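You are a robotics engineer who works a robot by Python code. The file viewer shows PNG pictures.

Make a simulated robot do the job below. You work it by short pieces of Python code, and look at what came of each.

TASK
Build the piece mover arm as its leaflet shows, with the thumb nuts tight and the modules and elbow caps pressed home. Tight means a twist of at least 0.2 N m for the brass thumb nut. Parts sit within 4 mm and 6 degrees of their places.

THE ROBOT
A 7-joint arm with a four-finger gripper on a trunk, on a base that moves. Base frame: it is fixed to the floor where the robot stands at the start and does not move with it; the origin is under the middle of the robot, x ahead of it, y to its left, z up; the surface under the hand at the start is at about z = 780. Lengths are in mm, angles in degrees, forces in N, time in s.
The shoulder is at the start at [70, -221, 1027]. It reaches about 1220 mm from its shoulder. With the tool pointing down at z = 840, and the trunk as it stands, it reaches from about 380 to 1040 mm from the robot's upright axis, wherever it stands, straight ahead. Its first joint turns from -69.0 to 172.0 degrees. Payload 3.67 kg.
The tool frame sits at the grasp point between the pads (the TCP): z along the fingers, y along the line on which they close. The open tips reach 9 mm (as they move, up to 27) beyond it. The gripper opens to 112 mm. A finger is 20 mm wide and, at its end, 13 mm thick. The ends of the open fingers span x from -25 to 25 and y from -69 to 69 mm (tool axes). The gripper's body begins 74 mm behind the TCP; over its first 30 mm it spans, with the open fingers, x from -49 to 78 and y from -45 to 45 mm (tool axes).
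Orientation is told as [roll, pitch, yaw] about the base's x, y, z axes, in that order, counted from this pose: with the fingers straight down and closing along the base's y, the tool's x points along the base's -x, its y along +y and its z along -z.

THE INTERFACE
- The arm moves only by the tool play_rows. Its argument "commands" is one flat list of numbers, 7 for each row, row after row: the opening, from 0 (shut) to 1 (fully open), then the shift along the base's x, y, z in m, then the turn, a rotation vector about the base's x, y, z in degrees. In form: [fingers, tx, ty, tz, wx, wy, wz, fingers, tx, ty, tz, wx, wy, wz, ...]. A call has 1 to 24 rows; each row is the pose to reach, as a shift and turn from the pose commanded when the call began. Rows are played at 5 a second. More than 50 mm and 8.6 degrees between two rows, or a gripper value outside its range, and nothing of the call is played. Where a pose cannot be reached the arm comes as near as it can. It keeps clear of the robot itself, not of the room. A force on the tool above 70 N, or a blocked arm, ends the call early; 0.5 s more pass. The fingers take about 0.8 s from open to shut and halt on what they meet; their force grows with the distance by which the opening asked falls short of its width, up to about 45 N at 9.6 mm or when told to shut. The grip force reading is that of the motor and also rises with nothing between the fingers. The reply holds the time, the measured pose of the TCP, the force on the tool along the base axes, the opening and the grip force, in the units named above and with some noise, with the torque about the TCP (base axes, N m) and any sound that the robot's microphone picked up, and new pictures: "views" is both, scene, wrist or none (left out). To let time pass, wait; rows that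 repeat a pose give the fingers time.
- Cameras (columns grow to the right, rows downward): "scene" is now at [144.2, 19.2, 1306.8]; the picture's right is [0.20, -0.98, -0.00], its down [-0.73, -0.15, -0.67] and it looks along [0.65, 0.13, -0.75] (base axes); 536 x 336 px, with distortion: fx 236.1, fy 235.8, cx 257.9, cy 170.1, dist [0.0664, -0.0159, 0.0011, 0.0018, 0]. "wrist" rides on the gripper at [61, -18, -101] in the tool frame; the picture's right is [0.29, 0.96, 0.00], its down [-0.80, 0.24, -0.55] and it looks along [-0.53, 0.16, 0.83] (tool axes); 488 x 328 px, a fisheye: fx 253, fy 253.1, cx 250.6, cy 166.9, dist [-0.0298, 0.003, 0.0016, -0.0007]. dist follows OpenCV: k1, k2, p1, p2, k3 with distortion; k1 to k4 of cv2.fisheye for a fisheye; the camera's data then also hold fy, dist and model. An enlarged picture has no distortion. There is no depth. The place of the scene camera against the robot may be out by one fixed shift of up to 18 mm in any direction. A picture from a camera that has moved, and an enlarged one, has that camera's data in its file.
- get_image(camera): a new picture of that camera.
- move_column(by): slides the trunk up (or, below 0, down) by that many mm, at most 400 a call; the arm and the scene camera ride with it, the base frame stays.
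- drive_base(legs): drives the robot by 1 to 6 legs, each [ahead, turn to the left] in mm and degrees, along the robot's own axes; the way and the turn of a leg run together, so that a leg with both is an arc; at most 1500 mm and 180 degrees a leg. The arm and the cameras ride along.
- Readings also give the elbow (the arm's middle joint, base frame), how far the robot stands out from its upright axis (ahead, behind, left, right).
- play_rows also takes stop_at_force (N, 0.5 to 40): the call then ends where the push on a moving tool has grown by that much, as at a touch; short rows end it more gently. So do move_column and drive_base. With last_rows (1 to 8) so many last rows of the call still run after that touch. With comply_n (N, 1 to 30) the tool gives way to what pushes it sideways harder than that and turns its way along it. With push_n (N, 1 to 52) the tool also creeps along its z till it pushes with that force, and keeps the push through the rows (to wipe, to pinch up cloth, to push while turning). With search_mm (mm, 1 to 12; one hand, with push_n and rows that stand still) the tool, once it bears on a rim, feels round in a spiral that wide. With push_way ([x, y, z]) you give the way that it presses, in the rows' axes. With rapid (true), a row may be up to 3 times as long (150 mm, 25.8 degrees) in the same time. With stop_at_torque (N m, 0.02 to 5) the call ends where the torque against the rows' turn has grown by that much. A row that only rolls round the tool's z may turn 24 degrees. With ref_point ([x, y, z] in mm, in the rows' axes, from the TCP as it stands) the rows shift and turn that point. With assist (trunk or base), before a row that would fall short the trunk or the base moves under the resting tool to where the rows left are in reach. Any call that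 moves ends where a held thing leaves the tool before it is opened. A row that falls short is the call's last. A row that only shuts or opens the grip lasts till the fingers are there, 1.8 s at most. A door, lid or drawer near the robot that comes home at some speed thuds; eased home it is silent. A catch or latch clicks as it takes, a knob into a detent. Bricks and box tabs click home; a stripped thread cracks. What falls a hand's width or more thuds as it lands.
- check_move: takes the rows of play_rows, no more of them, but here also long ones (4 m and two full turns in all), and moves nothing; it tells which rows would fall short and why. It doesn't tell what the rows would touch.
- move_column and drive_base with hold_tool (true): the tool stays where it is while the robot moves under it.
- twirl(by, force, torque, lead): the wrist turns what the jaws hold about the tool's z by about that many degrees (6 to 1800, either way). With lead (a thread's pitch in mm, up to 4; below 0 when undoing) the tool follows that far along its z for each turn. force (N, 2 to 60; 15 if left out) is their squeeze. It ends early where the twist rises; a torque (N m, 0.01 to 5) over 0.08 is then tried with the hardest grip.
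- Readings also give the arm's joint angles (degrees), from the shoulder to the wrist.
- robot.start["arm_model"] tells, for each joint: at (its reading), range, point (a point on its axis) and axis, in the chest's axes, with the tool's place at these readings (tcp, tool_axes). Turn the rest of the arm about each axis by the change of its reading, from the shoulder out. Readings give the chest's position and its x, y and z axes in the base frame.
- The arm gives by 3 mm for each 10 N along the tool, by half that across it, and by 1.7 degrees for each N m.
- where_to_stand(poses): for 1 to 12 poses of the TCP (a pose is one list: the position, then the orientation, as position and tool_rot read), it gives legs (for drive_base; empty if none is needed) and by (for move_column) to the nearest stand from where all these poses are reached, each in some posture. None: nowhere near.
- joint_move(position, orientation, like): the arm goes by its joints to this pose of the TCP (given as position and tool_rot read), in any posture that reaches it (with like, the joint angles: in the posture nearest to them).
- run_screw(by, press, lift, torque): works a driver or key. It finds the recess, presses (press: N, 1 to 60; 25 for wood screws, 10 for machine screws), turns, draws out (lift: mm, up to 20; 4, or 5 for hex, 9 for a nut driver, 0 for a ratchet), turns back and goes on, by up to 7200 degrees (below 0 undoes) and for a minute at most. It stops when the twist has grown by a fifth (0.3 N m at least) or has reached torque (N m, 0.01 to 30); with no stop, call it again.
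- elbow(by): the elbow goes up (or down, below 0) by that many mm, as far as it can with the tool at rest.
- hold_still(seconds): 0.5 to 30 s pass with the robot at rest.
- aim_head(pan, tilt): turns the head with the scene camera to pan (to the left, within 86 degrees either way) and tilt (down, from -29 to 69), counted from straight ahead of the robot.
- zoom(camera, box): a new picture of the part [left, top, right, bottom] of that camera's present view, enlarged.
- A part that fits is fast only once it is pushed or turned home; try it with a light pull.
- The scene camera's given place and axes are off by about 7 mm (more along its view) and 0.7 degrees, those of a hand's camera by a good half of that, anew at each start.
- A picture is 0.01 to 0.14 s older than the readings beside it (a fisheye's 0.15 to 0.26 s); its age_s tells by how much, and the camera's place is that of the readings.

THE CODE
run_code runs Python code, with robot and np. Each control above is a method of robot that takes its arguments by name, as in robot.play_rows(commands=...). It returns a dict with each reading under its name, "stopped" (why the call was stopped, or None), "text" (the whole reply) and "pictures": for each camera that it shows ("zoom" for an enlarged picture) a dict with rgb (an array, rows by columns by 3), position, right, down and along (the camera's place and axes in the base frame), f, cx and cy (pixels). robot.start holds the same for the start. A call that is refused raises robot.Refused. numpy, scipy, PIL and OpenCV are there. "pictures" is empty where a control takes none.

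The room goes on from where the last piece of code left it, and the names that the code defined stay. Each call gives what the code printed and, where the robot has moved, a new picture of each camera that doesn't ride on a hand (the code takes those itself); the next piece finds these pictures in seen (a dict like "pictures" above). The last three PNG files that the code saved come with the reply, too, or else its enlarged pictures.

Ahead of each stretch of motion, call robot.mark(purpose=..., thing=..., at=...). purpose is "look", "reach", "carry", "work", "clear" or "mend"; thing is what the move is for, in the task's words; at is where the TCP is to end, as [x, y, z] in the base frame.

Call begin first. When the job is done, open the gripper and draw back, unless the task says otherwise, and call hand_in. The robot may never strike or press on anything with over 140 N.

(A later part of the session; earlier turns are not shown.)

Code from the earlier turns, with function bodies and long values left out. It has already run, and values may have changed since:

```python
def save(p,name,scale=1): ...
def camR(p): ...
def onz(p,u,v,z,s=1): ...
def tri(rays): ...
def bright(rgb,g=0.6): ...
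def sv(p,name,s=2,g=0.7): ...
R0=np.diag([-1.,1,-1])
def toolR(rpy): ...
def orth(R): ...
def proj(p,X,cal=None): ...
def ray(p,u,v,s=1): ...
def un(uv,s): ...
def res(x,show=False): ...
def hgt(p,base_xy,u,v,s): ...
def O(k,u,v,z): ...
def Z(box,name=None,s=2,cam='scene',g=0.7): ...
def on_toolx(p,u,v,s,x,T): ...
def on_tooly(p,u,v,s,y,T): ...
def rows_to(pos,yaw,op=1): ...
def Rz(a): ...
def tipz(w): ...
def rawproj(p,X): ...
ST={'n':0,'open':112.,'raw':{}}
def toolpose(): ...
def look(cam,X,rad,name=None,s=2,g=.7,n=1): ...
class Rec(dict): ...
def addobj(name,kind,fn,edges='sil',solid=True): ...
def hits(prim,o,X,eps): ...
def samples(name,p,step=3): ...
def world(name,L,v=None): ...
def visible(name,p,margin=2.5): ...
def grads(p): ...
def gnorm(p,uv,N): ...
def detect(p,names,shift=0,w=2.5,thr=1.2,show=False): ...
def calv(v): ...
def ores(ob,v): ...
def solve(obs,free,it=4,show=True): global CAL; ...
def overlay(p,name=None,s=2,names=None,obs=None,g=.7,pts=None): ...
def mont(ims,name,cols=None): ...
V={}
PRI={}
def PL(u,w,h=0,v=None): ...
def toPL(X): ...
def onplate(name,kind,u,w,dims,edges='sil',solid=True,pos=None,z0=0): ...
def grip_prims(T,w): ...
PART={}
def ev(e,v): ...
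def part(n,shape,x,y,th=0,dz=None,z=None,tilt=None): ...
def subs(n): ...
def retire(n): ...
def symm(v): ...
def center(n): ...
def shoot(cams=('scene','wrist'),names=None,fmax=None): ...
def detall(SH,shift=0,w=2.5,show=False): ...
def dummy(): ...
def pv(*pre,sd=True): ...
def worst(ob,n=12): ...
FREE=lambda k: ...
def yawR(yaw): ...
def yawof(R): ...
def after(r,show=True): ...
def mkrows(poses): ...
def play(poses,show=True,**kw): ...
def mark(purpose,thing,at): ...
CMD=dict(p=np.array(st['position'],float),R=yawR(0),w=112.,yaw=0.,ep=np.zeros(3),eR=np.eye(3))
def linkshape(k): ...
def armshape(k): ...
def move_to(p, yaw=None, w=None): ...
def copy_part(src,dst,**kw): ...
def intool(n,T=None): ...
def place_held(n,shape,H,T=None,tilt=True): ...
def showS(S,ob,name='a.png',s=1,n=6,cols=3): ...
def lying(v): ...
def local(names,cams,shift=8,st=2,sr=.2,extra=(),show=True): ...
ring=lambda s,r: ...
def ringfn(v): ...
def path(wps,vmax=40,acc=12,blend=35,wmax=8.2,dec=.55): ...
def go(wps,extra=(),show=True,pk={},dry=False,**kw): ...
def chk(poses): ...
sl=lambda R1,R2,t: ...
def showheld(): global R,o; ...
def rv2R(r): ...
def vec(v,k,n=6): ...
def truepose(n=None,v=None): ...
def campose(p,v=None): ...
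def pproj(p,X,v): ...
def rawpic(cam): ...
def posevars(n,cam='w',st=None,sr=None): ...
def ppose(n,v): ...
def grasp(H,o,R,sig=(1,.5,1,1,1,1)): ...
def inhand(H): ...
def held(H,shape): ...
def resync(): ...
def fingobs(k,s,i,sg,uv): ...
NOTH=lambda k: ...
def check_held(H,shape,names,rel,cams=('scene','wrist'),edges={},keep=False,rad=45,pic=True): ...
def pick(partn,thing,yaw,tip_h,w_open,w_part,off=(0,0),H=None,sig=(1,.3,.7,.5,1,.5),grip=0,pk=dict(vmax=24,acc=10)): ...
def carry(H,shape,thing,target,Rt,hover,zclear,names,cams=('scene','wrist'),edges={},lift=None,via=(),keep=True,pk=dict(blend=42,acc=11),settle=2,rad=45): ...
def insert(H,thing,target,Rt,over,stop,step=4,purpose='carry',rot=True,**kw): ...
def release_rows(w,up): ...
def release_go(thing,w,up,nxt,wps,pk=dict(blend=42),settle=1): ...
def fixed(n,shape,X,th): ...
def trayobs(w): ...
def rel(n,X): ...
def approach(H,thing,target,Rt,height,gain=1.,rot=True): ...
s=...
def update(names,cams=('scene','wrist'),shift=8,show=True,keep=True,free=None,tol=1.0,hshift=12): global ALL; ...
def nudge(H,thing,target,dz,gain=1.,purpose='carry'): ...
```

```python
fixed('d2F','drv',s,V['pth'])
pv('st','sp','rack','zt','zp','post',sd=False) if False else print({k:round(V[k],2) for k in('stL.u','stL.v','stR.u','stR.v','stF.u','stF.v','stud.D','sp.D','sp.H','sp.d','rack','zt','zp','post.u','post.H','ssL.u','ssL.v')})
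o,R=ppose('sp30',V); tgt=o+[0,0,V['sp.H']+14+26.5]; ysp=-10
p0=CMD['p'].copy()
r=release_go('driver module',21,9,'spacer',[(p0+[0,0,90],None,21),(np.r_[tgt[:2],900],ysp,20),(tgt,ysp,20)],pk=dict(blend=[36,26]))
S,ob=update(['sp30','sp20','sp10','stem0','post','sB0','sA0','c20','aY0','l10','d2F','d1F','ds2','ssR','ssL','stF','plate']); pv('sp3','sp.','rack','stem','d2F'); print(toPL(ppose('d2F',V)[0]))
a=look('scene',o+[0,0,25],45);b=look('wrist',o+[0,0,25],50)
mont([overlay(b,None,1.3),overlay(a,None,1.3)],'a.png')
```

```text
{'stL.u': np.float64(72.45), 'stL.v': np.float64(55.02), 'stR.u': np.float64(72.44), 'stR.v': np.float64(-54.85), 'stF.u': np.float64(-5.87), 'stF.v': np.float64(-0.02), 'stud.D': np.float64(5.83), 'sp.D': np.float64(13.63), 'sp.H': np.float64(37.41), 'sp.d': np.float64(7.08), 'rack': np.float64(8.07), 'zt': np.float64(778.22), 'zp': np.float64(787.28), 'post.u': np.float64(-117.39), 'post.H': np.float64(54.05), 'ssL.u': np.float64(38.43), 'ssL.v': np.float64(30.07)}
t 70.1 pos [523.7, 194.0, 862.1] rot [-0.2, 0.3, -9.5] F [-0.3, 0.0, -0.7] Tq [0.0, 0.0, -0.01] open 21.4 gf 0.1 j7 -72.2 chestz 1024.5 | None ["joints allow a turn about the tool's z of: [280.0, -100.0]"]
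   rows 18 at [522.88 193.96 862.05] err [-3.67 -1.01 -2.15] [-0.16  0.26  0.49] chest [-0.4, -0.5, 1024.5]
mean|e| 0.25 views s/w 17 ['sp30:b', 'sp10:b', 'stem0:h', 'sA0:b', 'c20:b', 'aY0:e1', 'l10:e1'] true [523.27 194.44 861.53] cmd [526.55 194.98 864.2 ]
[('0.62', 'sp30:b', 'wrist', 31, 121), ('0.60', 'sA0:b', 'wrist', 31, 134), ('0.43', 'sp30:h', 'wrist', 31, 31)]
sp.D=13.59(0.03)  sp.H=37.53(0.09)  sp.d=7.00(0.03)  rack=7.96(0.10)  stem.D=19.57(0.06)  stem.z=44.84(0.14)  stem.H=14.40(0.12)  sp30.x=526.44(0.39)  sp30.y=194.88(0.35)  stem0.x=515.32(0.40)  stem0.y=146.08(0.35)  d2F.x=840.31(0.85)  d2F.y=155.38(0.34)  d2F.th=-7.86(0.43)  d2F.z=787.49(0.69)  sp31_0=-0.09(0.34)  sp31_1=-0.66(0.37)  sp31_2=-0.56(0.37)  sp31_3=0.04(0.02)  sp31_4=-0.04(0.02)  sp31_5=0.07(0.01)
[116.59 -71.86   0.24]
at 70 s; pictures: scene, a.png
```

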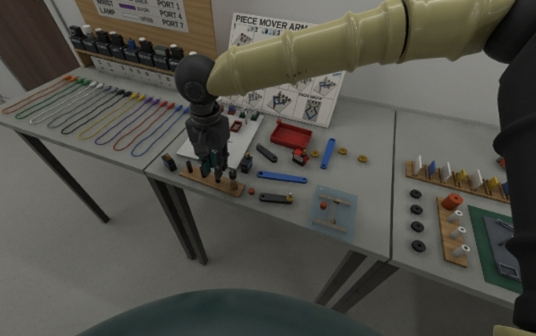

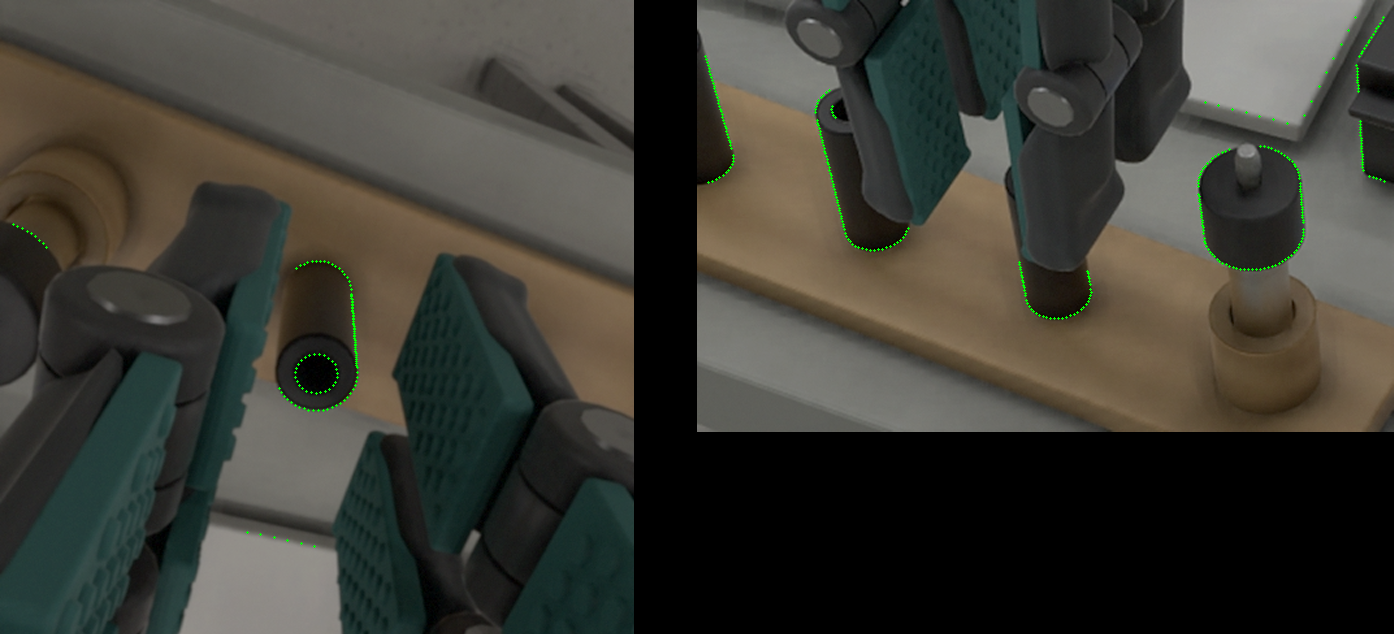

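```python
def pick(partn,thing,yaw,tip_h,w_open,w_part,off=(0,0),H=None,sig=(.7,.3,.4,.4,.7,.5),grip=0,pk=dict(vmax=20,acc=9),names=None,centre=False):
    resync(); o,R=ppose(partn,V); G=o+R@np.r_[off,0]+[0,0,tip_h+tipz(w_part)]
    mark('reach',thing,G); h=CMD['p'][2]-G[2]
    r=go([(G+[0,0,h*.55],yaw,w_open),(G,yaw,w_open)],extra=[grip],pk=pk)
    retire(partn); n=ST['n']
    if names: update(names,keep=False,free=lambda k:k.startswith('wp%d_'%n) or k.startswith('sp%d_'%n))
    G,Rg=truepose(); Ho=Rg.T@(o-G); Hr=Rg.T@R; print('in hand',Ho)
    th=np.degrees(np.arctan2(Hr[1,0],Hr[0,0])); sq=round(th/90)*90
    if centre: Ho[:2]=0; Hr=Rz(th)@np.diag([1.,-1,-1])
    else:
        c=Ho+Hr@np.r_[off,0]; Hr=Rz(sq)@np.diag([1.,-1,-1]); c[1]=0; Ho=c-Hr@np.r_[off,0]
    grasp(H,Ho,Hr,sig); return r
r=pick('sp30','spacer',ysp,18,19,9.5,H='Hs3',sig=(.25,.25,.5,.4,.4,.01),names=['sp10','sp20','stem0','sA0','c20','aY0','l10','post','sB0'],centre=True)
mark('carry','spacer',CMD['p']+[0,0,6])
r=go([(CMD['p']+[0,0,6.5],None,0)],extra=[None],pk=dict(vmax=6,acc=4))
n=check_held('Hs3','sp',['sp10','sp20','stem0','sA0','c20','aY0','l10','post','sB0'],ppose('sp30',V)[0],rad=35)
```

```text
t 71.9 pos [528.1, 195.2, 831.0] rot [-0.2, 0.3, -10.3] F [-0.3, -1.3, 1.9] Tq [0.0, -0.03, 0.02] open 9.3 gf 44.8 j7 -71.0 chestz 1024.5 | None ["joints allow a turn about the tool's z of: [270.0, -100.0]"]
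   rows 6 at [527.85 195.9  830.06] err [1.41 1.02 0.12] [-0.21  0.34 -0.39] chest [-0.5, -0.5, 1024.5]
mean|e| 0.30 views s/w 8 ['sp10:b', 'stem0:h', 'sA0:b', 'c20:b', 'aY0:e1', 'l10:e1'] true [528.09 195.32 829.98] cmd [526.44 194.88 829.94]
[('0.54', 'sA0:b', 'wrist', 32, 117), ('0.42', 'aY0:c', 'wrist', 32, 16), ('0.42', 'sA0:b', 'scene', 32, 106)]
in hand [ 1.33 -0.53 43.79]
t 72.8 pos [526.2, 195.8, 836.7] rot [-0.2, 0.3, -10.3] F [0.3, 0.3, 0.3] Tq [0.0, 0.0, 0.0] open 8.9 gf 45.3 j7 -71.1 chestz 1024.5 | None ["joints allow a turn about the tool's z of: [280.0, -100.0]"]
   rows 4 at [526.43 195.84 837.74] err [-0.01  0.96  1.3 ] [-0.23  0.36 -0.43] chest [-0.4, -0.5, 1024.5]
e 0.38 true [526.7  194.98 836.49] part-target (plate axes) [ 0.36 -0.09  6.44] axis [-0.   -0.01  1.  ] yaw 6.77
Hs3_0=-0.06(0.21)  Hs3_1=-0.22(0.19)  Hs3_2=43.85(0.38)  Hs3_3=-0.35(0.30)  Hs3_4=0.08(0.35)  Hs3_5=0.00(0.01)
at 73 s; pictures: scene, a.png
```

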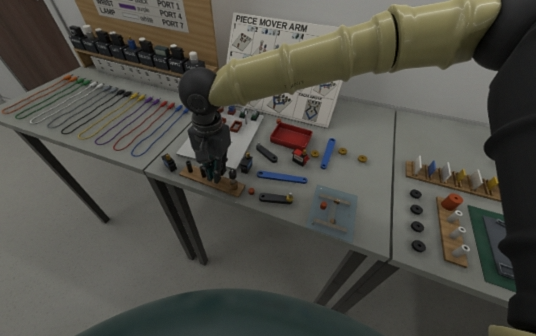

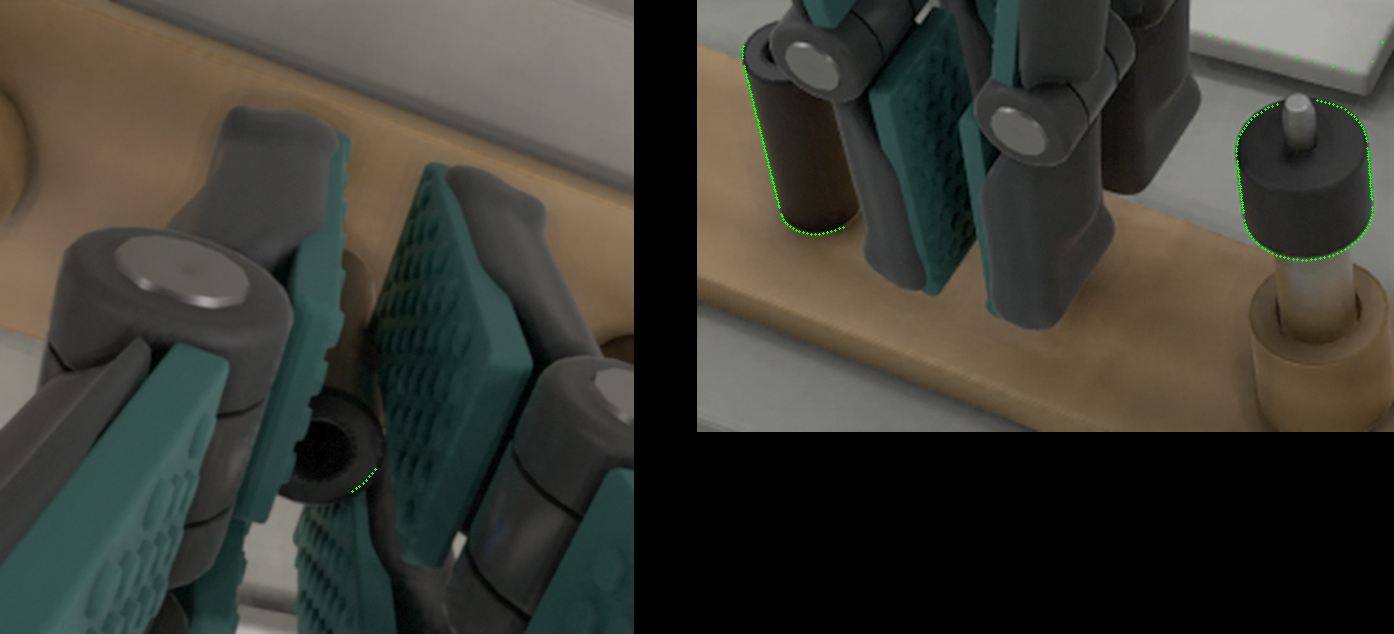

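```python
V['tip.D']=4.3; V['tip.H']=53.
for k in('stF','stL','stR'): onplate(k+'t','cyl',0,0,['tip.D','tip.D','tip.H'],'top',False,k)
resync(); s=PL(V['stR.u'],V['stR.v']); Ho,Hr=inhand('Hs3'); Rt=yawR(V['pth'])@Hr
NB=['ps','vs','valveF','d1F','d2F','ds1','ds2','ssL','ssR','stR','stL','stF','post']
n=carry('Hs3','sp','spacer',s,Rt,58,915,NB,pk=dict(blend=[30,22],acc=11),settle=1,keep=False)
ims=[overlay(look(c,PL(V[k+'.u'],V[k+'.v'],50),14),None,1,[k,k+'t']+subs(n)) for c,k in(('scene','stR'),('scene','stL'),('wrist','stR'))]; mont(ims,'b.png')
```

```text
t 76.4 pos [799.2, 178.5, 890.0] rot [0.1, 0.2, -6.7] F [0.2, -0.5, 0.5] Tq [0.01, -0.01, -0.02] open 8.9 gf 44.9 j7 -107.1 chestz 1024.5 | None ["joints allow a turn about the tool's z of: [300.0, -60.0]"]
   rows 17 at [799.61 178.91 888.99] err [ 1.22  1.32 -0.11] [ 0.19  0.18 -0.33] chest [-0.2, -0.5, 1024.5]
e 0.37 true [799.71 179.23 890.09] part-target (plate axes) [ 1.12  2.23 58.94] axis [0.01 0.   1.  ] yaw 10.17
Hs3_0=-0.15(0.20)  Hs3_1=0.04(0.15)  Hs3_2=43.89(0.22)  Hs3_3=0.39(0.24)  Hs3_4=0.22(0.24)  Hs3_5=0.00(0.01)
at 76 s; pictures: scene, a.png, b.png
```

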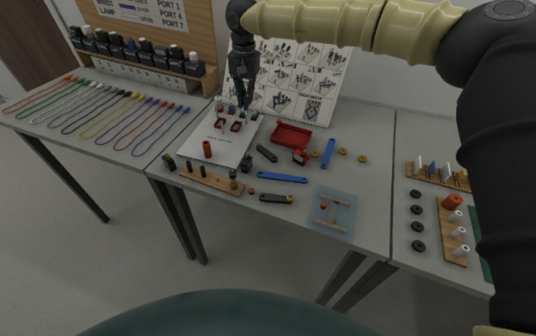

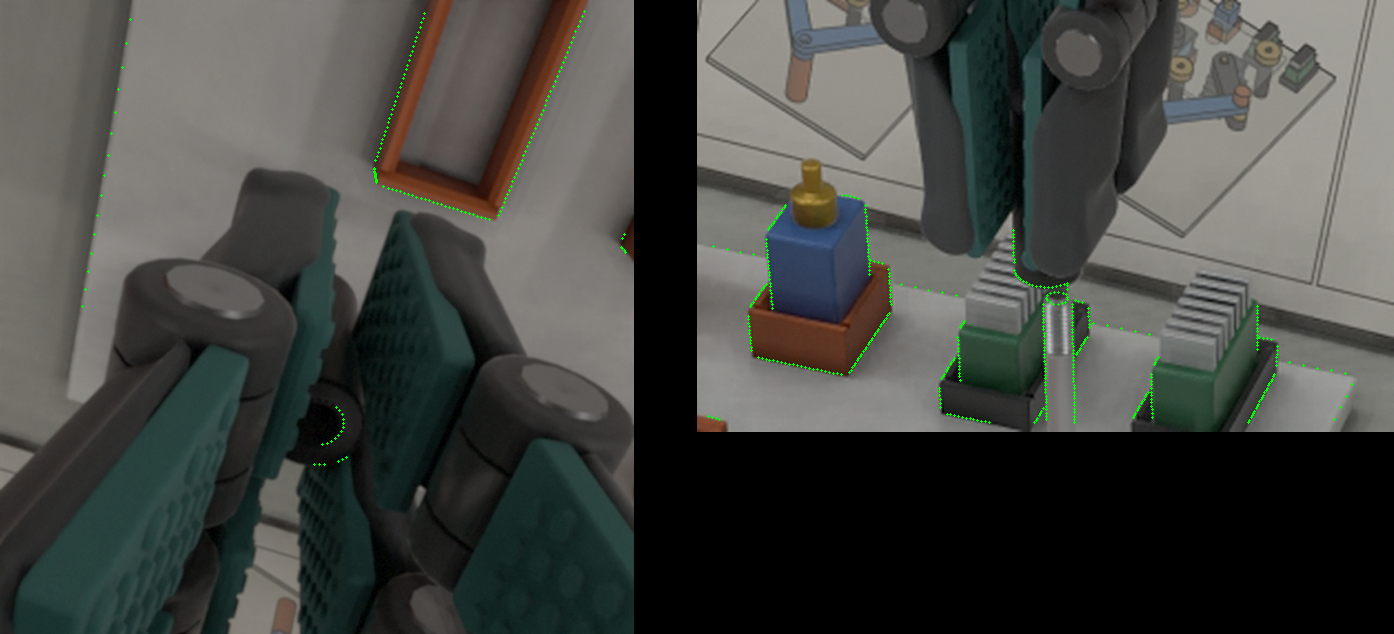

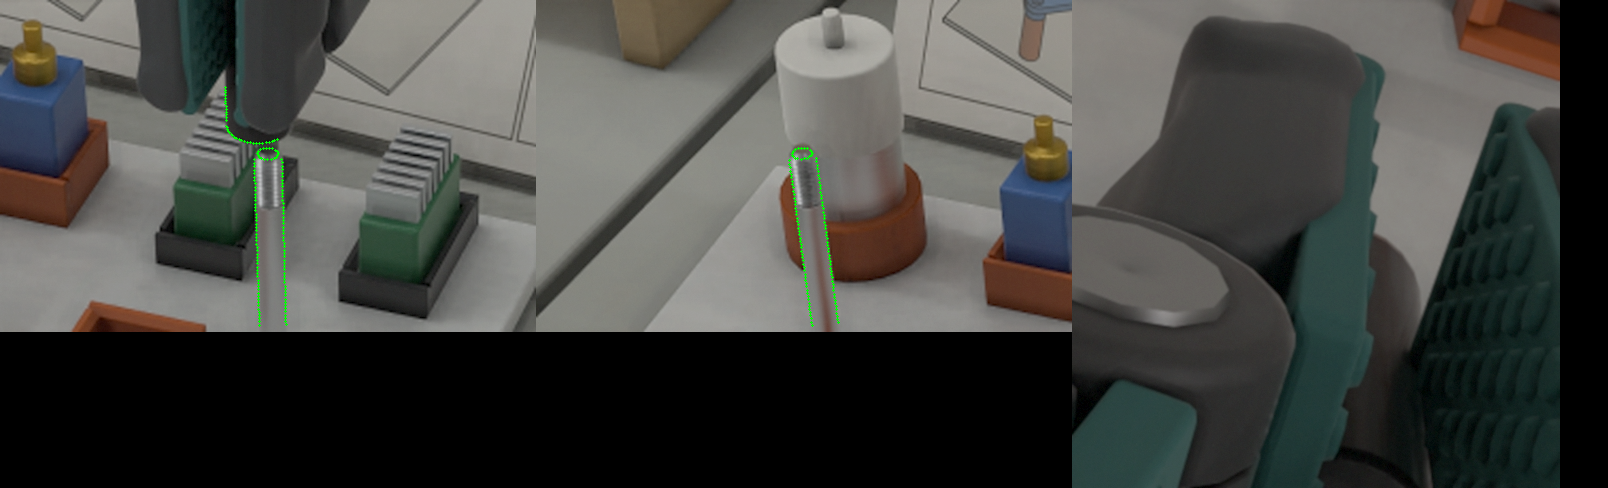

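```python
V['tip.H']=54;V['stud.H']=53
def thread(H,thing,target,Rt,over,stop,gain=.75,first=(1.2,2.8,4.5,7,10),step=5,rot=True,**kw):
    resync(); Ho,Hr=inhand(H); Rd=Rt@Hr.T if rot else CMD['R']; Gd=target-Rd@Ho; p0=CMD['p'].copy(); R0_=CMD['R']; D=p0[2]-Gd[2]+over
    mark('carry',thing,Gd); zs=[z for z in first if z<D-1]; zs+=list(np.arange(zs[-1]+step,D-1.5,step))+[D]
    rows=[(np.r_[p0[:2]+gain*(Gd-p0)[:2]*min(1,(i+1)/2),p0[2]-z],sl(R0_,Rd,min(1,(i+1)/2)),0) for i,z in enumerate(zs)]
    return play(rows,stop_at_force=stop,**kw)
Rt=Rz(yawof(truepose()[1]))@R0@inhand('Hs3')[1]; Rt=Rz(np.degrees(np.arctan2(Rt[1,0],Rt[0,0])))
r=thread('Hs3','spacer',s,Rt,1,6)
n=check_held('Hs3','sp',NB,s,pic=False); dummy()
```

```text
t 78.7 pos [797.8, 175.7, 872.6] rot [0.1, 0.1, -6.7] F [1.4, 0.7, 1.5] Tq [0.01, -0.05, -0.05] open 8.9 gf 44.7 j7 -106.7 chestz 1024.4 | stopped in row 9: the force on the tool changed by as much as was asked; the commanded pose now lies on the row's line, as far along as the tool got ["joints allow a turn about the tool's z of: [300.0, -60.0]", "stopped in row 9: the force on the tool changed by as much as was asked; the commanded pose now lies on the row's line, as far along as the tool got"]
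e 0.38 true [798.45 176.42 872.52] part-target (plate axes) [ 0.28 -0.83 41.96] axis [ 0.01 -0.01  1.  ] yaw 10.15
Hs3_0=-0.23(0.21)  Hs3_1=-0.08(0.18)  Hs3_2=43.31(0.36)  Hs3_3=-0.16(0.28)  Hs3_4=0.35(0.33)  Hs3_5=-0.00(0.01)
at 79 s; pictures: scene, z.png
```

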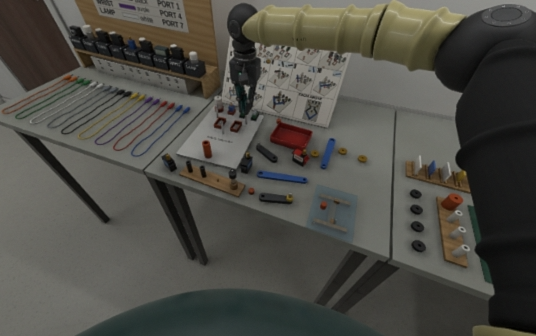

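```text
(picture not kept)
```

```python
r=thread('Hs3','spacer',s,Rt,1,8,gain=1,first=(0,1,3,6,10))
n=check_held('Hs3','sp',NB,s,pic=False); dummy()
```

```text
t 81.3 pos [796.1, 176.8, 831.9] rot [-0.1, -0.5, -6.8] F [-0.4, 1.2, 2.5] Tq [0.04, -0.01, -0.01] open 8.9 gf 45.3 j7 -105.7 chestz 1024.5 | None ["joints allow a turn about the tool's z of: [300.0, -60.0]"]
e 0.26 true [797.9  177.11 832.75] part-target (plate axes) [ 0.14 -0.49  2.2 ] axis [-0. -0.  1.] yaw 10.15
Hs3_0=-0.23(0.21)  Hs3_1=-0.08(0.18)  Hs3_2=43.31(0.36)  Hs3_3=-0.16(0.28)  Hs3_4=0.35(0.33)  Hs3_5=-0.00(0.01)
at 81 s; pictures: scene, z.png
```

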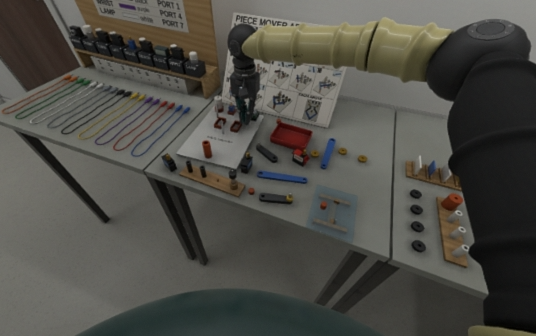

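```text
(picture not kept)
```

```python
def let_go(thing,w,up,nxt,wps,pk=dict(blend=42),settle=1):
    mark('clear',thing,CMD['p']+[0,0,up]); r=play([(CMD['p']+[0,0,up],CMD['R'],w)],show=False)
    for k in list(PART):
        if PART[k].get('held'): retire(k)
    if r['stopped']: print(r['text']); return r
    mark('reach',nxt,wps[-1][0]); return go(wps,extra=[None]*settle,pk=pk)
fixed('spR','sp',s,0)
o,R=ppose('sp10',V); tgt=o+[0,0,V['sp.H']+14+26.5]; p0=CMD['p'].copy()
r=let_go('spacer',19,0,'spacer',[(p0+[0,0,72],None,19),(np.r_[tgt[:2],900],ysp,20),(tgt,ysp,20)],pk=dict(blend=[30,26]))
NR=['sp10','sp20','stem0','post','sB0','sA0','c20','aY0','l10','ssR','ssL','stF','d2F','ps']
S,ob=update(NR+['spR']); pv('sp1','spR'); print(toPL(ppose('spR',V)[0]))
a=look('scene',s+[0,0,25],45);b=look('wrist',o+[0,0,25],50)
mont([overlay(b,None,1),overlay(a,None,1.3)],'a.png')
```

```text
t 85.2 pos [545.6, 282.1, 866.2] rot [-0.1, -0.2, -9.7] F [0.2, -0.6, 0.2] Tq [-0.02, 0.01, 0.0] open 18.6 gf 0.1 j7 -73.9 chestz 1024.5 | None ["joints allow a turn about the tool's z of: [230.0, -100.0]"]
   rows 16 at [545.97 281.98 863.73] err [-0.32 -0.68 -0.5 ] [-0.09 -0.16  0.21] chest [-0.4, -0.4, 1024.5]
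mean|e| 0.34 views s/w 15 ['sp10:b', 'sp20:b', 'stem0:h', 'sB0:b', 'sA0:b', 'c20:b', 'l10:e1'] true [545.5  282.08 865.28] cmd [546.29 282.66 864.23]
[('0.90', 'sp20:h', 'wrist', 38, 19), ('0.90', 'spR:h', 'scene', 38, 7), ('0.77', 'stem0:h', 'wrist', 38, 32)]
sp10.x=546.37(0.37)  sp10.y=282.69(0.36)  sp10_0=-0.21(0.48)  sp10_1=-0.19(0.48)  sp10_2=0.01(0.54)  sp10_3=-0.01(0.03)  sp10_4=-0.01(0.03)  sp10_5=0.00(0.03)  sp13_0=-0.04(0.33)  sp13_1=0.29(0.36)  sp13_2=0.12(0.36)  sp13_3=-0.02(0.02)  sp13_4=-0.00(0.02)  sp13_5=-0.02(0.02)  sp15_0=-0.29(0.35)  sp15_1=0.04(0.41)  sp15_2=0.09(0.42)  sp15_3=-0.01(0.02)  sp15_4=-0.00(0.02)  sp15_5=-0.01(0.02)  sp16_0=-0.05(0.46)  sp16_1=-0.14(0.45)  sp16_2=0.24(0.51)  sp16_3=0.01(0.03)  sp16_4=0.02(0.03)  sp16_5=-0.00(0.03)  sp18_0=0.39(0.34)  sp18_1=0.13(0.39)  sp18_2=0.38(0.39)  sp18_3=-0.01(0.02)  sp18_4=0.03(0.02)  sp18_5=-0.01(0.02)  spR.x=798.55(0.79)  spR.y=177.08(0.33)  spR.z=786.92(0.63)
[ 72.59 -55.08  -0.3 ]
at 85 s; pictures: scene, a.png
```

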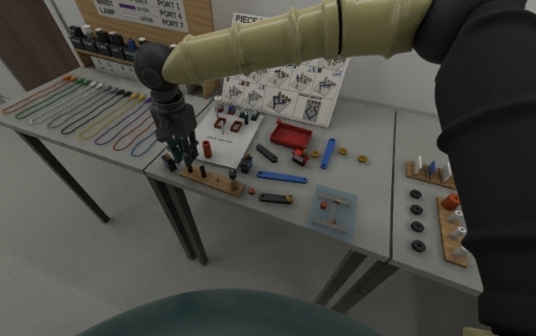

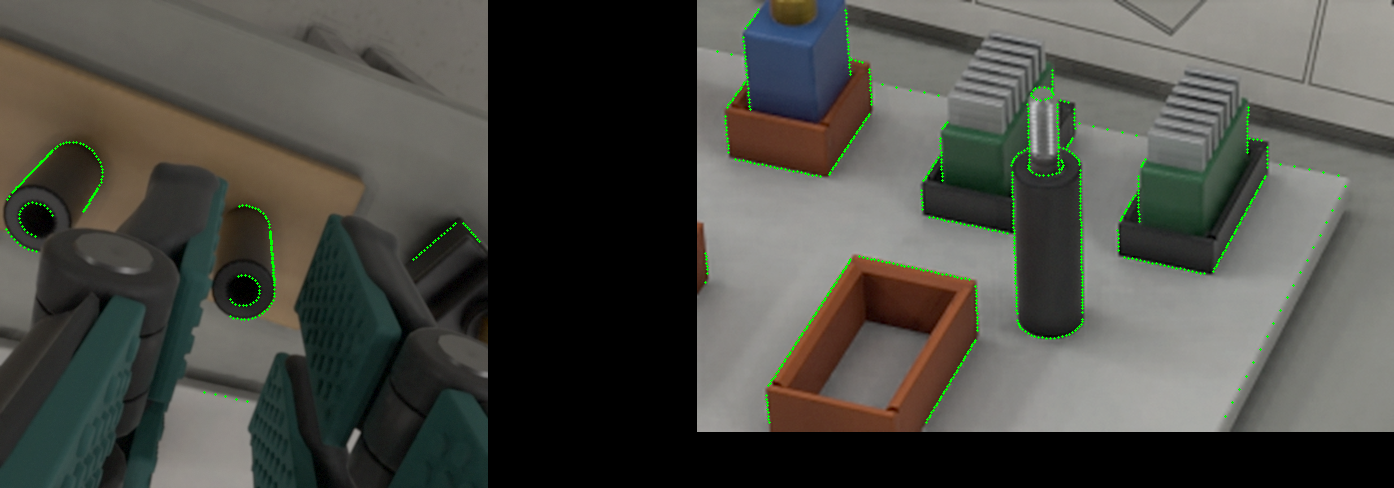

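```python
def Rt_round(H):
    Rt=Rz(V['pth'])@R0@inhand(H)[1]; return Rz(np.degrees(np.arctan2(Rt[1,0],Rt[0,0])))
r=pick('sp10','spacer',ysp,18,19,9.5,H='Hs1',sig=(.25,.25,.5,.4,.4,.01),names=['sp20','stem0','sA0','c20','aY0','l10','post','sB0'],centre=True)
if abs(r['opening']-9)<1.5:
    s=PL(V['stL.u'],V['stL.v']); Rt=Rt_round('Hs1'); NB=['ps','pumpF','vs','valveF','d1F','d2F','ds1','ds2','ssL','ssR','spR','stL','stF','post']
    n=carry('Hs1','sp','spacer',s,Rt,59,917,NB,pk=dict(blend=[30,22],acc=11),settle=1,keep=False,rad=40)
```

```text
t 87.0 pos [545.4, 284.2, 828.7] rot [0.3, 0.1, -10.2] F [0.1, 0.2, -1.2] Tq [0.0, 0.0, -0.01] open 8.2 gf 44.4 j7 -72.8 chestz 1024.5 | None ["joints allow a turn about the tool's z of: [240.0, -100.0]"]
   rows 6 at [546.   282.46 828.53] err [-0.37 -0.23 -1.45] [ 0.26  0.14 -0.37] chest [-0.4, -0.4, 1024.5]
mean|e| 0.40 views s/w 8 ['sp20:b', 'stem0:h', 'sA0:b', 'c20:b', 'l10:e1', 'sB0:b'] true [546.21 283.28 828.22] cmd [546.37 282.69 829.98]
[('0.80', 'sp20:h', 'scene', 39, 16), ('0.77', 'sB0:b', 'wrist', 39, 106), ('0.74', 'sA0:b', 'wrist', 39, 126)]
in hand [-0.19 -0.88 41.97]
t 90.9 pos [810.5, 286.7, 889.9] rot [0.4, 0.3, -7.1] F [0.6, 0.8, 0.2] Tq [0.02, -0.06, -0.01] open 7.7 gf 45.1 j7 -108.9 chestz 1024.5 | None ["joints allow a turn about the tool's z of: [300.0, -60.0]"]
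   rows 17 at [810.15 287.22 888.72] err [-0.92  0.72  0.53] [ 0.28  0.36 -0.55] chest [-0.4, -0.4, 1024.5]
e 0.23 true [812.09 286.56 887.51] part-target (plate axes) [ 0.77  0.1  58.13] axis [ 0.   -0.01  1.  ] yaw 9.69
Hs1_0=0.00(0.23)  Hs1_1=-0.21(0.20)  Hs1_2=42.16(0.40)  Hs1_3=-0.33(0.33)  Hs1_4=-0.01(0.37)  Hs1_5=0.00(0.01)
at 91 s; pictures: scene, a.png
```

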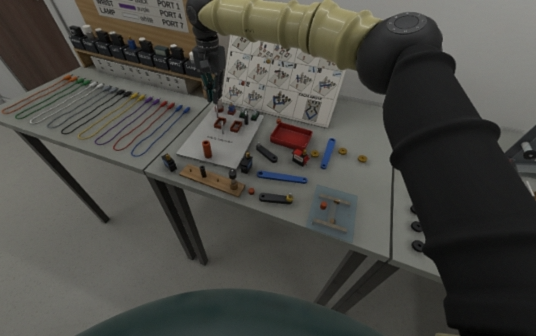

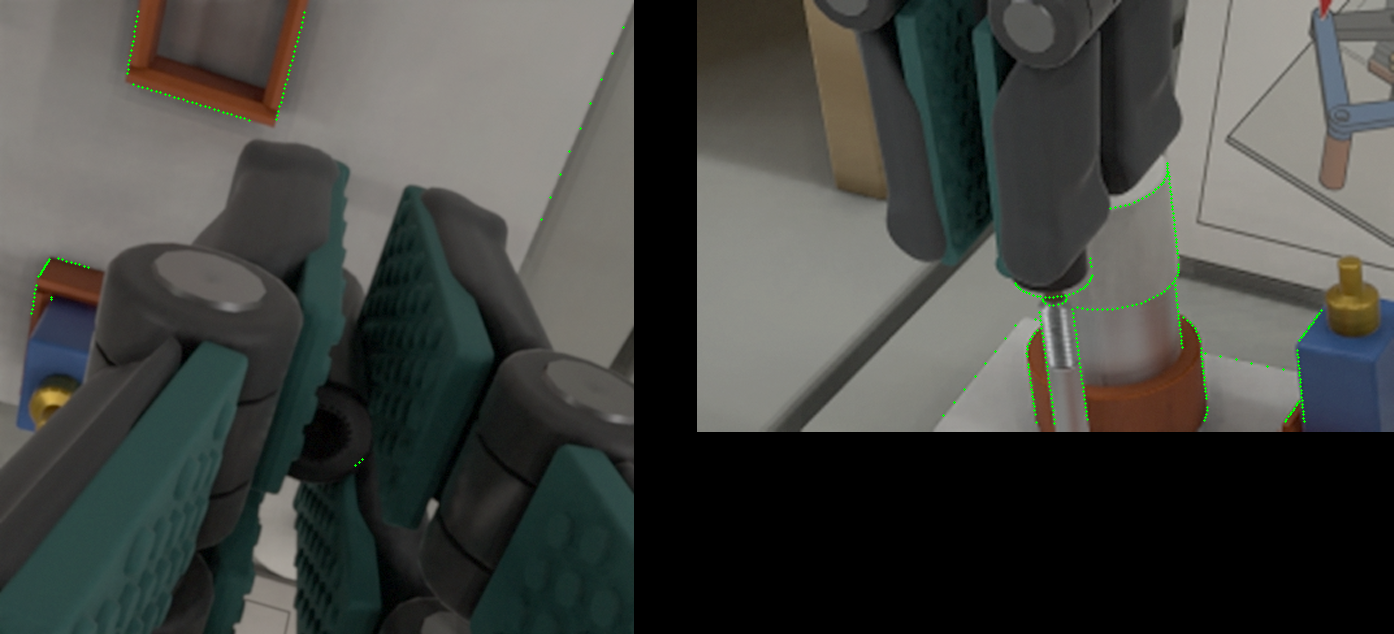

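```python
def circ(n,z,r,k=48):
    o,R=ppose(n,V); return [o+R@[r*np.cos(t),r*np.sin(t),z] for t in np.linspace(0,2*np.pi,k,endpoint=False)]
o,R=ppose(n,V)
a=look('scene',o,14,n=3); b=look('wrist',o+R[:,2]*30,16,n=3)
pts=circ(n,0,6.8)+circ(n,37.5,6.8)+circ(n,37.5,3.5)
ia=overlay(a,None,3,['stL','stLt'],pts=pts)[250:750,550:1050]; ib=overlay(b,None,1.5,[],pts=pts,g=.5)
mont([ib,ia],'a.png')
```

```text
at 91 s; pictures: a.png
```

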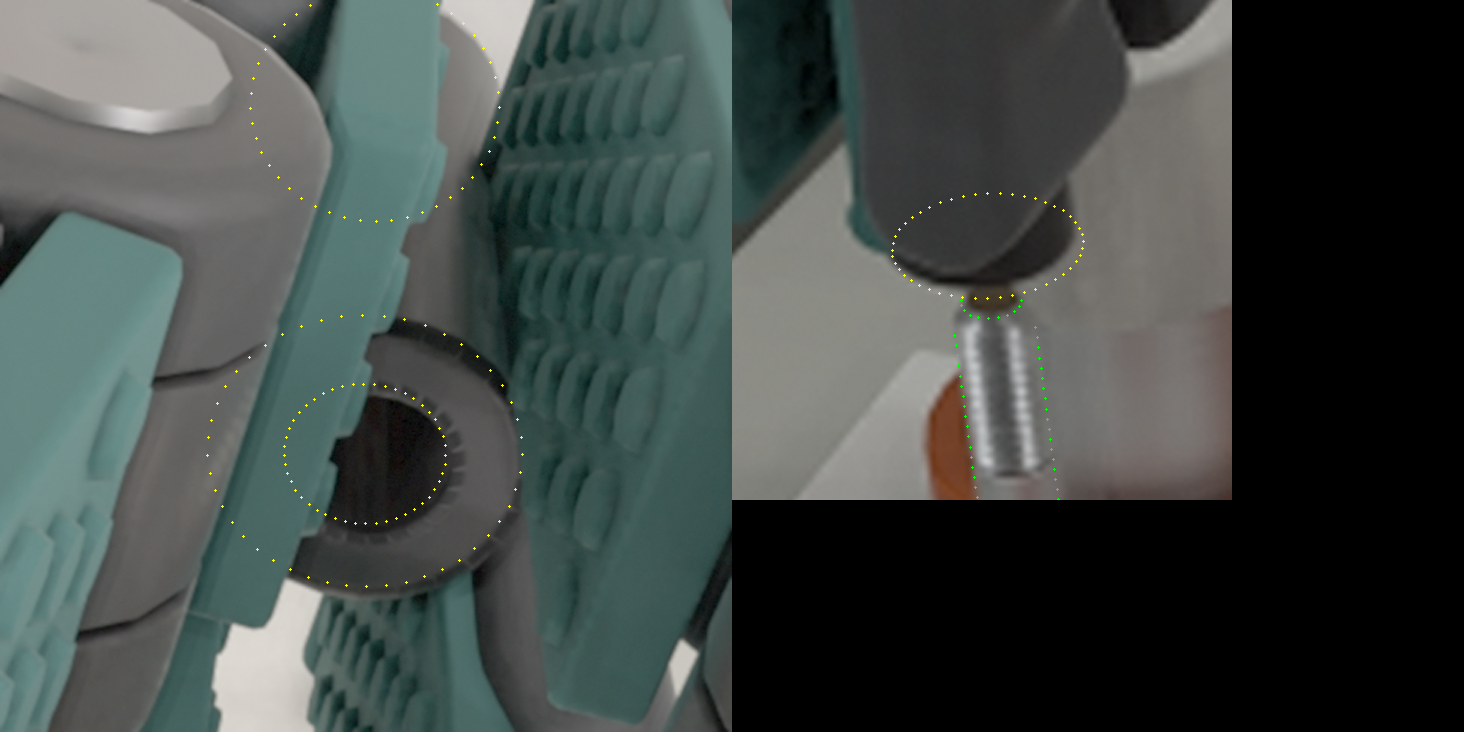

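```python
V['Hs1_2']-=.7; PRI['Hs1_2']=(V['Hs1_2'],.4)
r=thread('Hs1','spacer',s,Rt_round('Hs1'),1,9,gain=.9)
n=check_held('Hs1','sp',NB,s,pic=False); dummy()
```

```text
t 94.2 pos [811.2, 287.6, 829.9] rot [-0.3, -0.2, -6.3] F [0.7, -1.6, 2.9] Tq [-0.03, -0.01, 0.0] open 7.7 gf 44.8 j7 -108.8 chestz 1024.6 | None ["joints allow a turn about the tool's z of: [300.0, -60.0]"]
e 0.24 true [811.36 286.87 830.85] part-target (plate axes) [ 0.36 -0.04  2.17] axis [-0. -0.  1.] yaw 10.51
Hs1_0=0.00(0.23)  Hs1_1=-0.21(0.20)  Hs1_2=41.46(0.40)  Hs1_3=-0.33(0.33)  Hs1_4=-0.01(0.37)  Hs1_5=0.00(0.01)
at 94 s; pictures: scene, z.png
```

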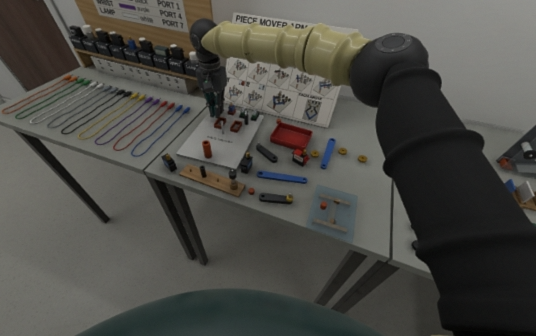

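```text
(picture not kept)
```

```python
fixed('spL','sp',s,0)
o,R=ppose('sp20',V); tgt=o+[0,0,V['sp.H']+14+26.5]; p0=CMD['p'].copy()
r=let_go('spacer',18,0,'spacer',[(p0+[0,0,78],None,19),(np.r_[tgt[:2],902],ysp,20),(tgt,ysp,20)],pk=dict(blend=[28,24]))
V['sp20b.x']=0
copy_part('sp20','sp21',dz='rack')
NR=['post','sB0','sA0','c20','aY0','l10','ssR','ssL','stF','d2F','ps','spR']
copy_part('stem0','stem1',dz='rack')
S,ob=update(NR+['spL','sp21','stem1']); print(ppose('sp21',V)[0]-ppose('sp20',V)[0],ppose('stem1',V)[0]-ppose('stem0',V)[0],toPL(ppose('spL',V)[0]))
r=pick('sp21','spacer',ysp,19,19,9.5,H='Hs2',sig=(.25,.25,.5,.4,.4,.01),names=['stem1','sA0','c20','aY0','l10','post','sB0'],centre=True)
if abs(r['opening']-9)<1.5:
    s=PL(V['stF.u'],V['stF.v']); Rt=Rt_round('Hs2'); NB=['ps','pumpF','vs','valveF','d1F','d2F','ds1','ds2','ssL','ssR','spR','spL','stF','post','plate']
    n=carry('Hs2','sp','spacer',s,Rt,59,917,NB,pk=dict(blend=[30,22],acc=11),settle=1,keep=False,rad=40)
```

```text
t 98.3 pos [535.2, 238.3, 864.5] rot [0.1, -0.1, -9.7] F [0.5, 0.2, -0.4] Tq [-0.01, -0.01, 0.02] open 19.3 gf 0.0 j7 -73.0 chestz 1023.3 | None ["joints allow a turn about the tool's z of: [250.0, -100.0]"]
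   rows 17 at [536.09 237.32 864.6 ] err [-0.47 -1.5   0.34] [-0.06  0.04  0.3 ] chest [1.0, 0.2, 1023.3]
mean|e| 0.28 views s/w 14 ['post', 'sB0:b', 'sA0:b', 'c20:b', 'aY0:e1', 'l10:e1', 'sp21:b', 'stem1:h'] true [536.69 239.76 865.1 ] cmd [536.56 238.82 864.26]
[('0.78', 'sA0:b', 'wrist', 43, 188), ('0.56', 'sp21:h', 'wrist', 43, 32), ('0.48', 'spR:h', 'scene', 43, 7)]
[0.55 0.41 0.  ] [0.66 0.39 0.  ] [72.82 54.99 -0.24]
t 100.1 pos [534.4, 238.9, 830.8] rot [0.0, 0.0, -10.1] F [-0.3, -0.2, 0.2] Tq [0.01, 0.01, 0.04] open 8.1 gf 44.9 j7 -71.7 chestz 1023.3 | None ["joints allow a turn about the tool's z of: [260.0, -100.0]"]
   rows 6 at [535.67 238.52 830.47] err [-1.35 -0.45 -0.55] [-0.12 -0.02 -0.15] chest [0.9, 0.2, 1023.3]
mean|e| 0.27 views s/w 6 ['stem1:h', 'sA0:b', 'c20:b', 'l10:e1', 'post', 'sB0:b'] true [536.58 237.78 829.17] cmd [537.02 238.97 831.02]
[('0.62', 'sA0:b', 'wrist', 44, 151), ('0.40', 'sB0:b', 'wrist', 44, 97), ('0.24', 'sB0:b', 'scene', 44, 108)]
in hand [-0.18  1.33 42.88]
t 103.3 pos [727.7, 237.9, 887.6] rot [0.2, -0.1, -6.9] F [0.2, -0.3, 0.0] Tq [-0.03, 0.02, 0.01] open 7.4 gf 44.7 j7 -97.9 chestz 1023.3 | None ["joints allow a turn about the tool's z of: [290.0, -70.0]"]
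   rows 15 at [727.64 238.23 887.92] err [ 0.84 -2.43 -1.23] [ 0.22 -0.11 -0.37] chest [1.0, 0.4, 1023.3]
e 0.18 true [727.89 238.73 888.02] part-target (plate axes) [ 1.39 -1.71 57.86] axis [-0. -0.  1.] yaw 9.96
at 103 s; pictures: scene, a.png
```

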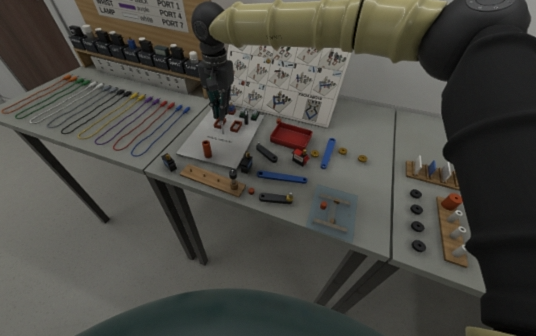

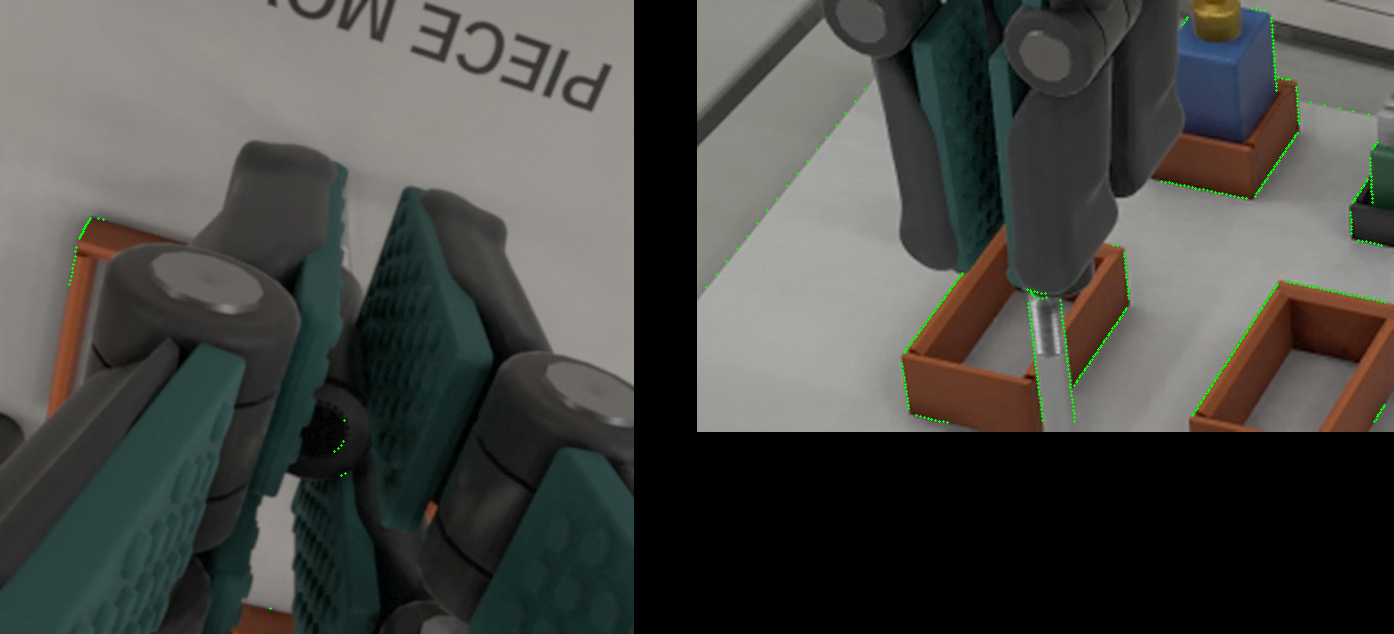

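```python
r=thread('Hs2','spacer',s,Rt_round('Hs2'),1.5,9,gain=.8,first=(.8,2,3.5,6,10))
n=check_held('Hs2','sp',NB,s,pic=False); dummy()
```

```text
t 105.6 pos [726.8, 241.0, 871.1] rot [0.2, -0.1, -6.6] F [2.4, -2.1, 2.2] Tq [-0.07, -0.06, 0.02] open 7.4 gf 44.5 j7 -97.8 chestz 1023.3 | stopped in row 9: the force on the tool changed by as much as was asked; the commanded pose now lies on the row's line, as far along as the tool got ["joints allow a turn about the tool's z of: [290.0, -70.0]", "stopped in row 9: the force on the tool changed by as much as was asked; the commanded pose now lies on the row's line, as far along as the tool got"]
e 0.22 true [726.62 241.46 871.92] part-target (plate axes) [-0.38  0.82 41.77] axis [ 0. -0.  1.] yaw 10.27
at 106 s; pictures: scene, z.png
```

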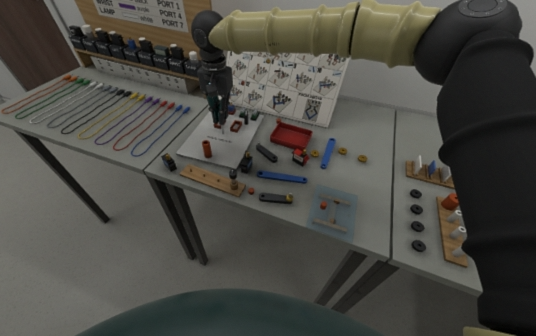

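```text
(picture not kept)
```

```python
r=thread('Hs2','spacer',s,Rt_round('Hs2'),1.5,9,gain=1.1,first=(0,1,3,6,10))
n=check_held('Hs2','sp',NB,s,pic=False)
ims=[]
for k in('sA0','sB0'):
    o,R=ppose(k,V); q=look('scene',o+[0,0,28],32,n=2)
    if q is not None: ims.append(overlay(q,None,1.5,subs(k)))
mont(ims,'a.png'); pv('sA0','sB0','sv')
```

```text
t 107.1 pos [724.6, 240.8, 871.4] rot [0.3, -0.4, -6.4] F [1.3, 0.2, 0.4] Tq [-0.01, -0.02, -0.03] open 7.4 gf 44.7 j7 -97.7 chestz 1023.1 | stopped in row 5: the force on the tool changed by as much as was asked; the commanded pose now lies on the row's line, as far along as the tool got ["joints allow a turn about the tool's z of: [290.0, -70.0]", "stopped in row 5: the force on the tool changed by as much as was asked; the commanded pose now lies on the row's line, as far along as the tool got"]
e 0.20 true [726.39 240.68 870.67] part-target (plate axes) [-0.32  0.15 40.51] axis [-0. -0.  1.] yaw 10.29

sv.L=38.96(0.08)  sv.W=19.32(0.04)  sv.H=36.39(0.07)  sA0.x=557.04(0.37)  sA0.y=350.05(0.38)  sA0.th=233.74(0.08)  sB0.x=596.51(0.29)  sB0.y=128.74(0.27)  sB0.th=-10.74(0.10)
at 107 s; pictures: scene, a.png
```

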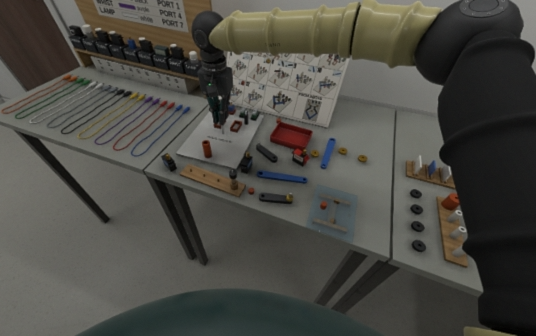

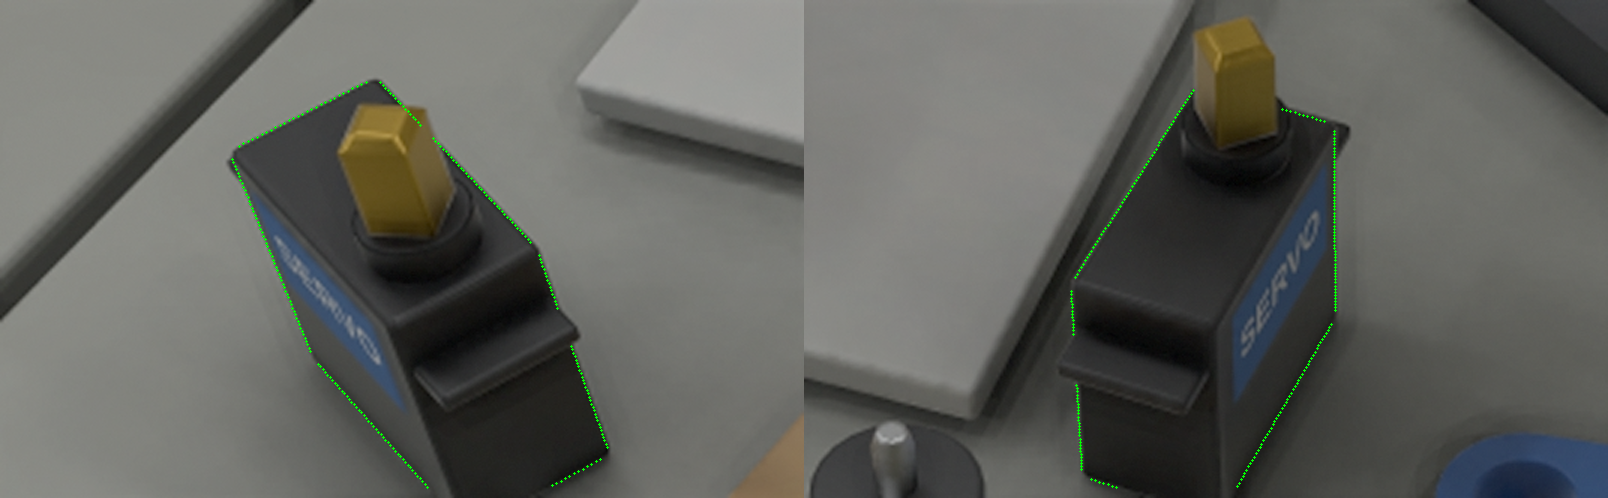

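```python
o,R=ppose(n,V)
a=look('scene',o,14,n=3); b=look('wrist',o+R[:,2]*25,18,n=3)
pts=circ(n,0,6.8)+circ(n,37.5,6.8)+circ(n,37.5,3.5)
ia=overlay(a,None,3,['stF'],pts=pts)[250:750,550:1050]; ib=overlay(b,None,1.5,['stF'],pts=pts,g=.5)
mont([ib,ia],'a.png')
```

```text
at 107 s; pictures: a.png
```

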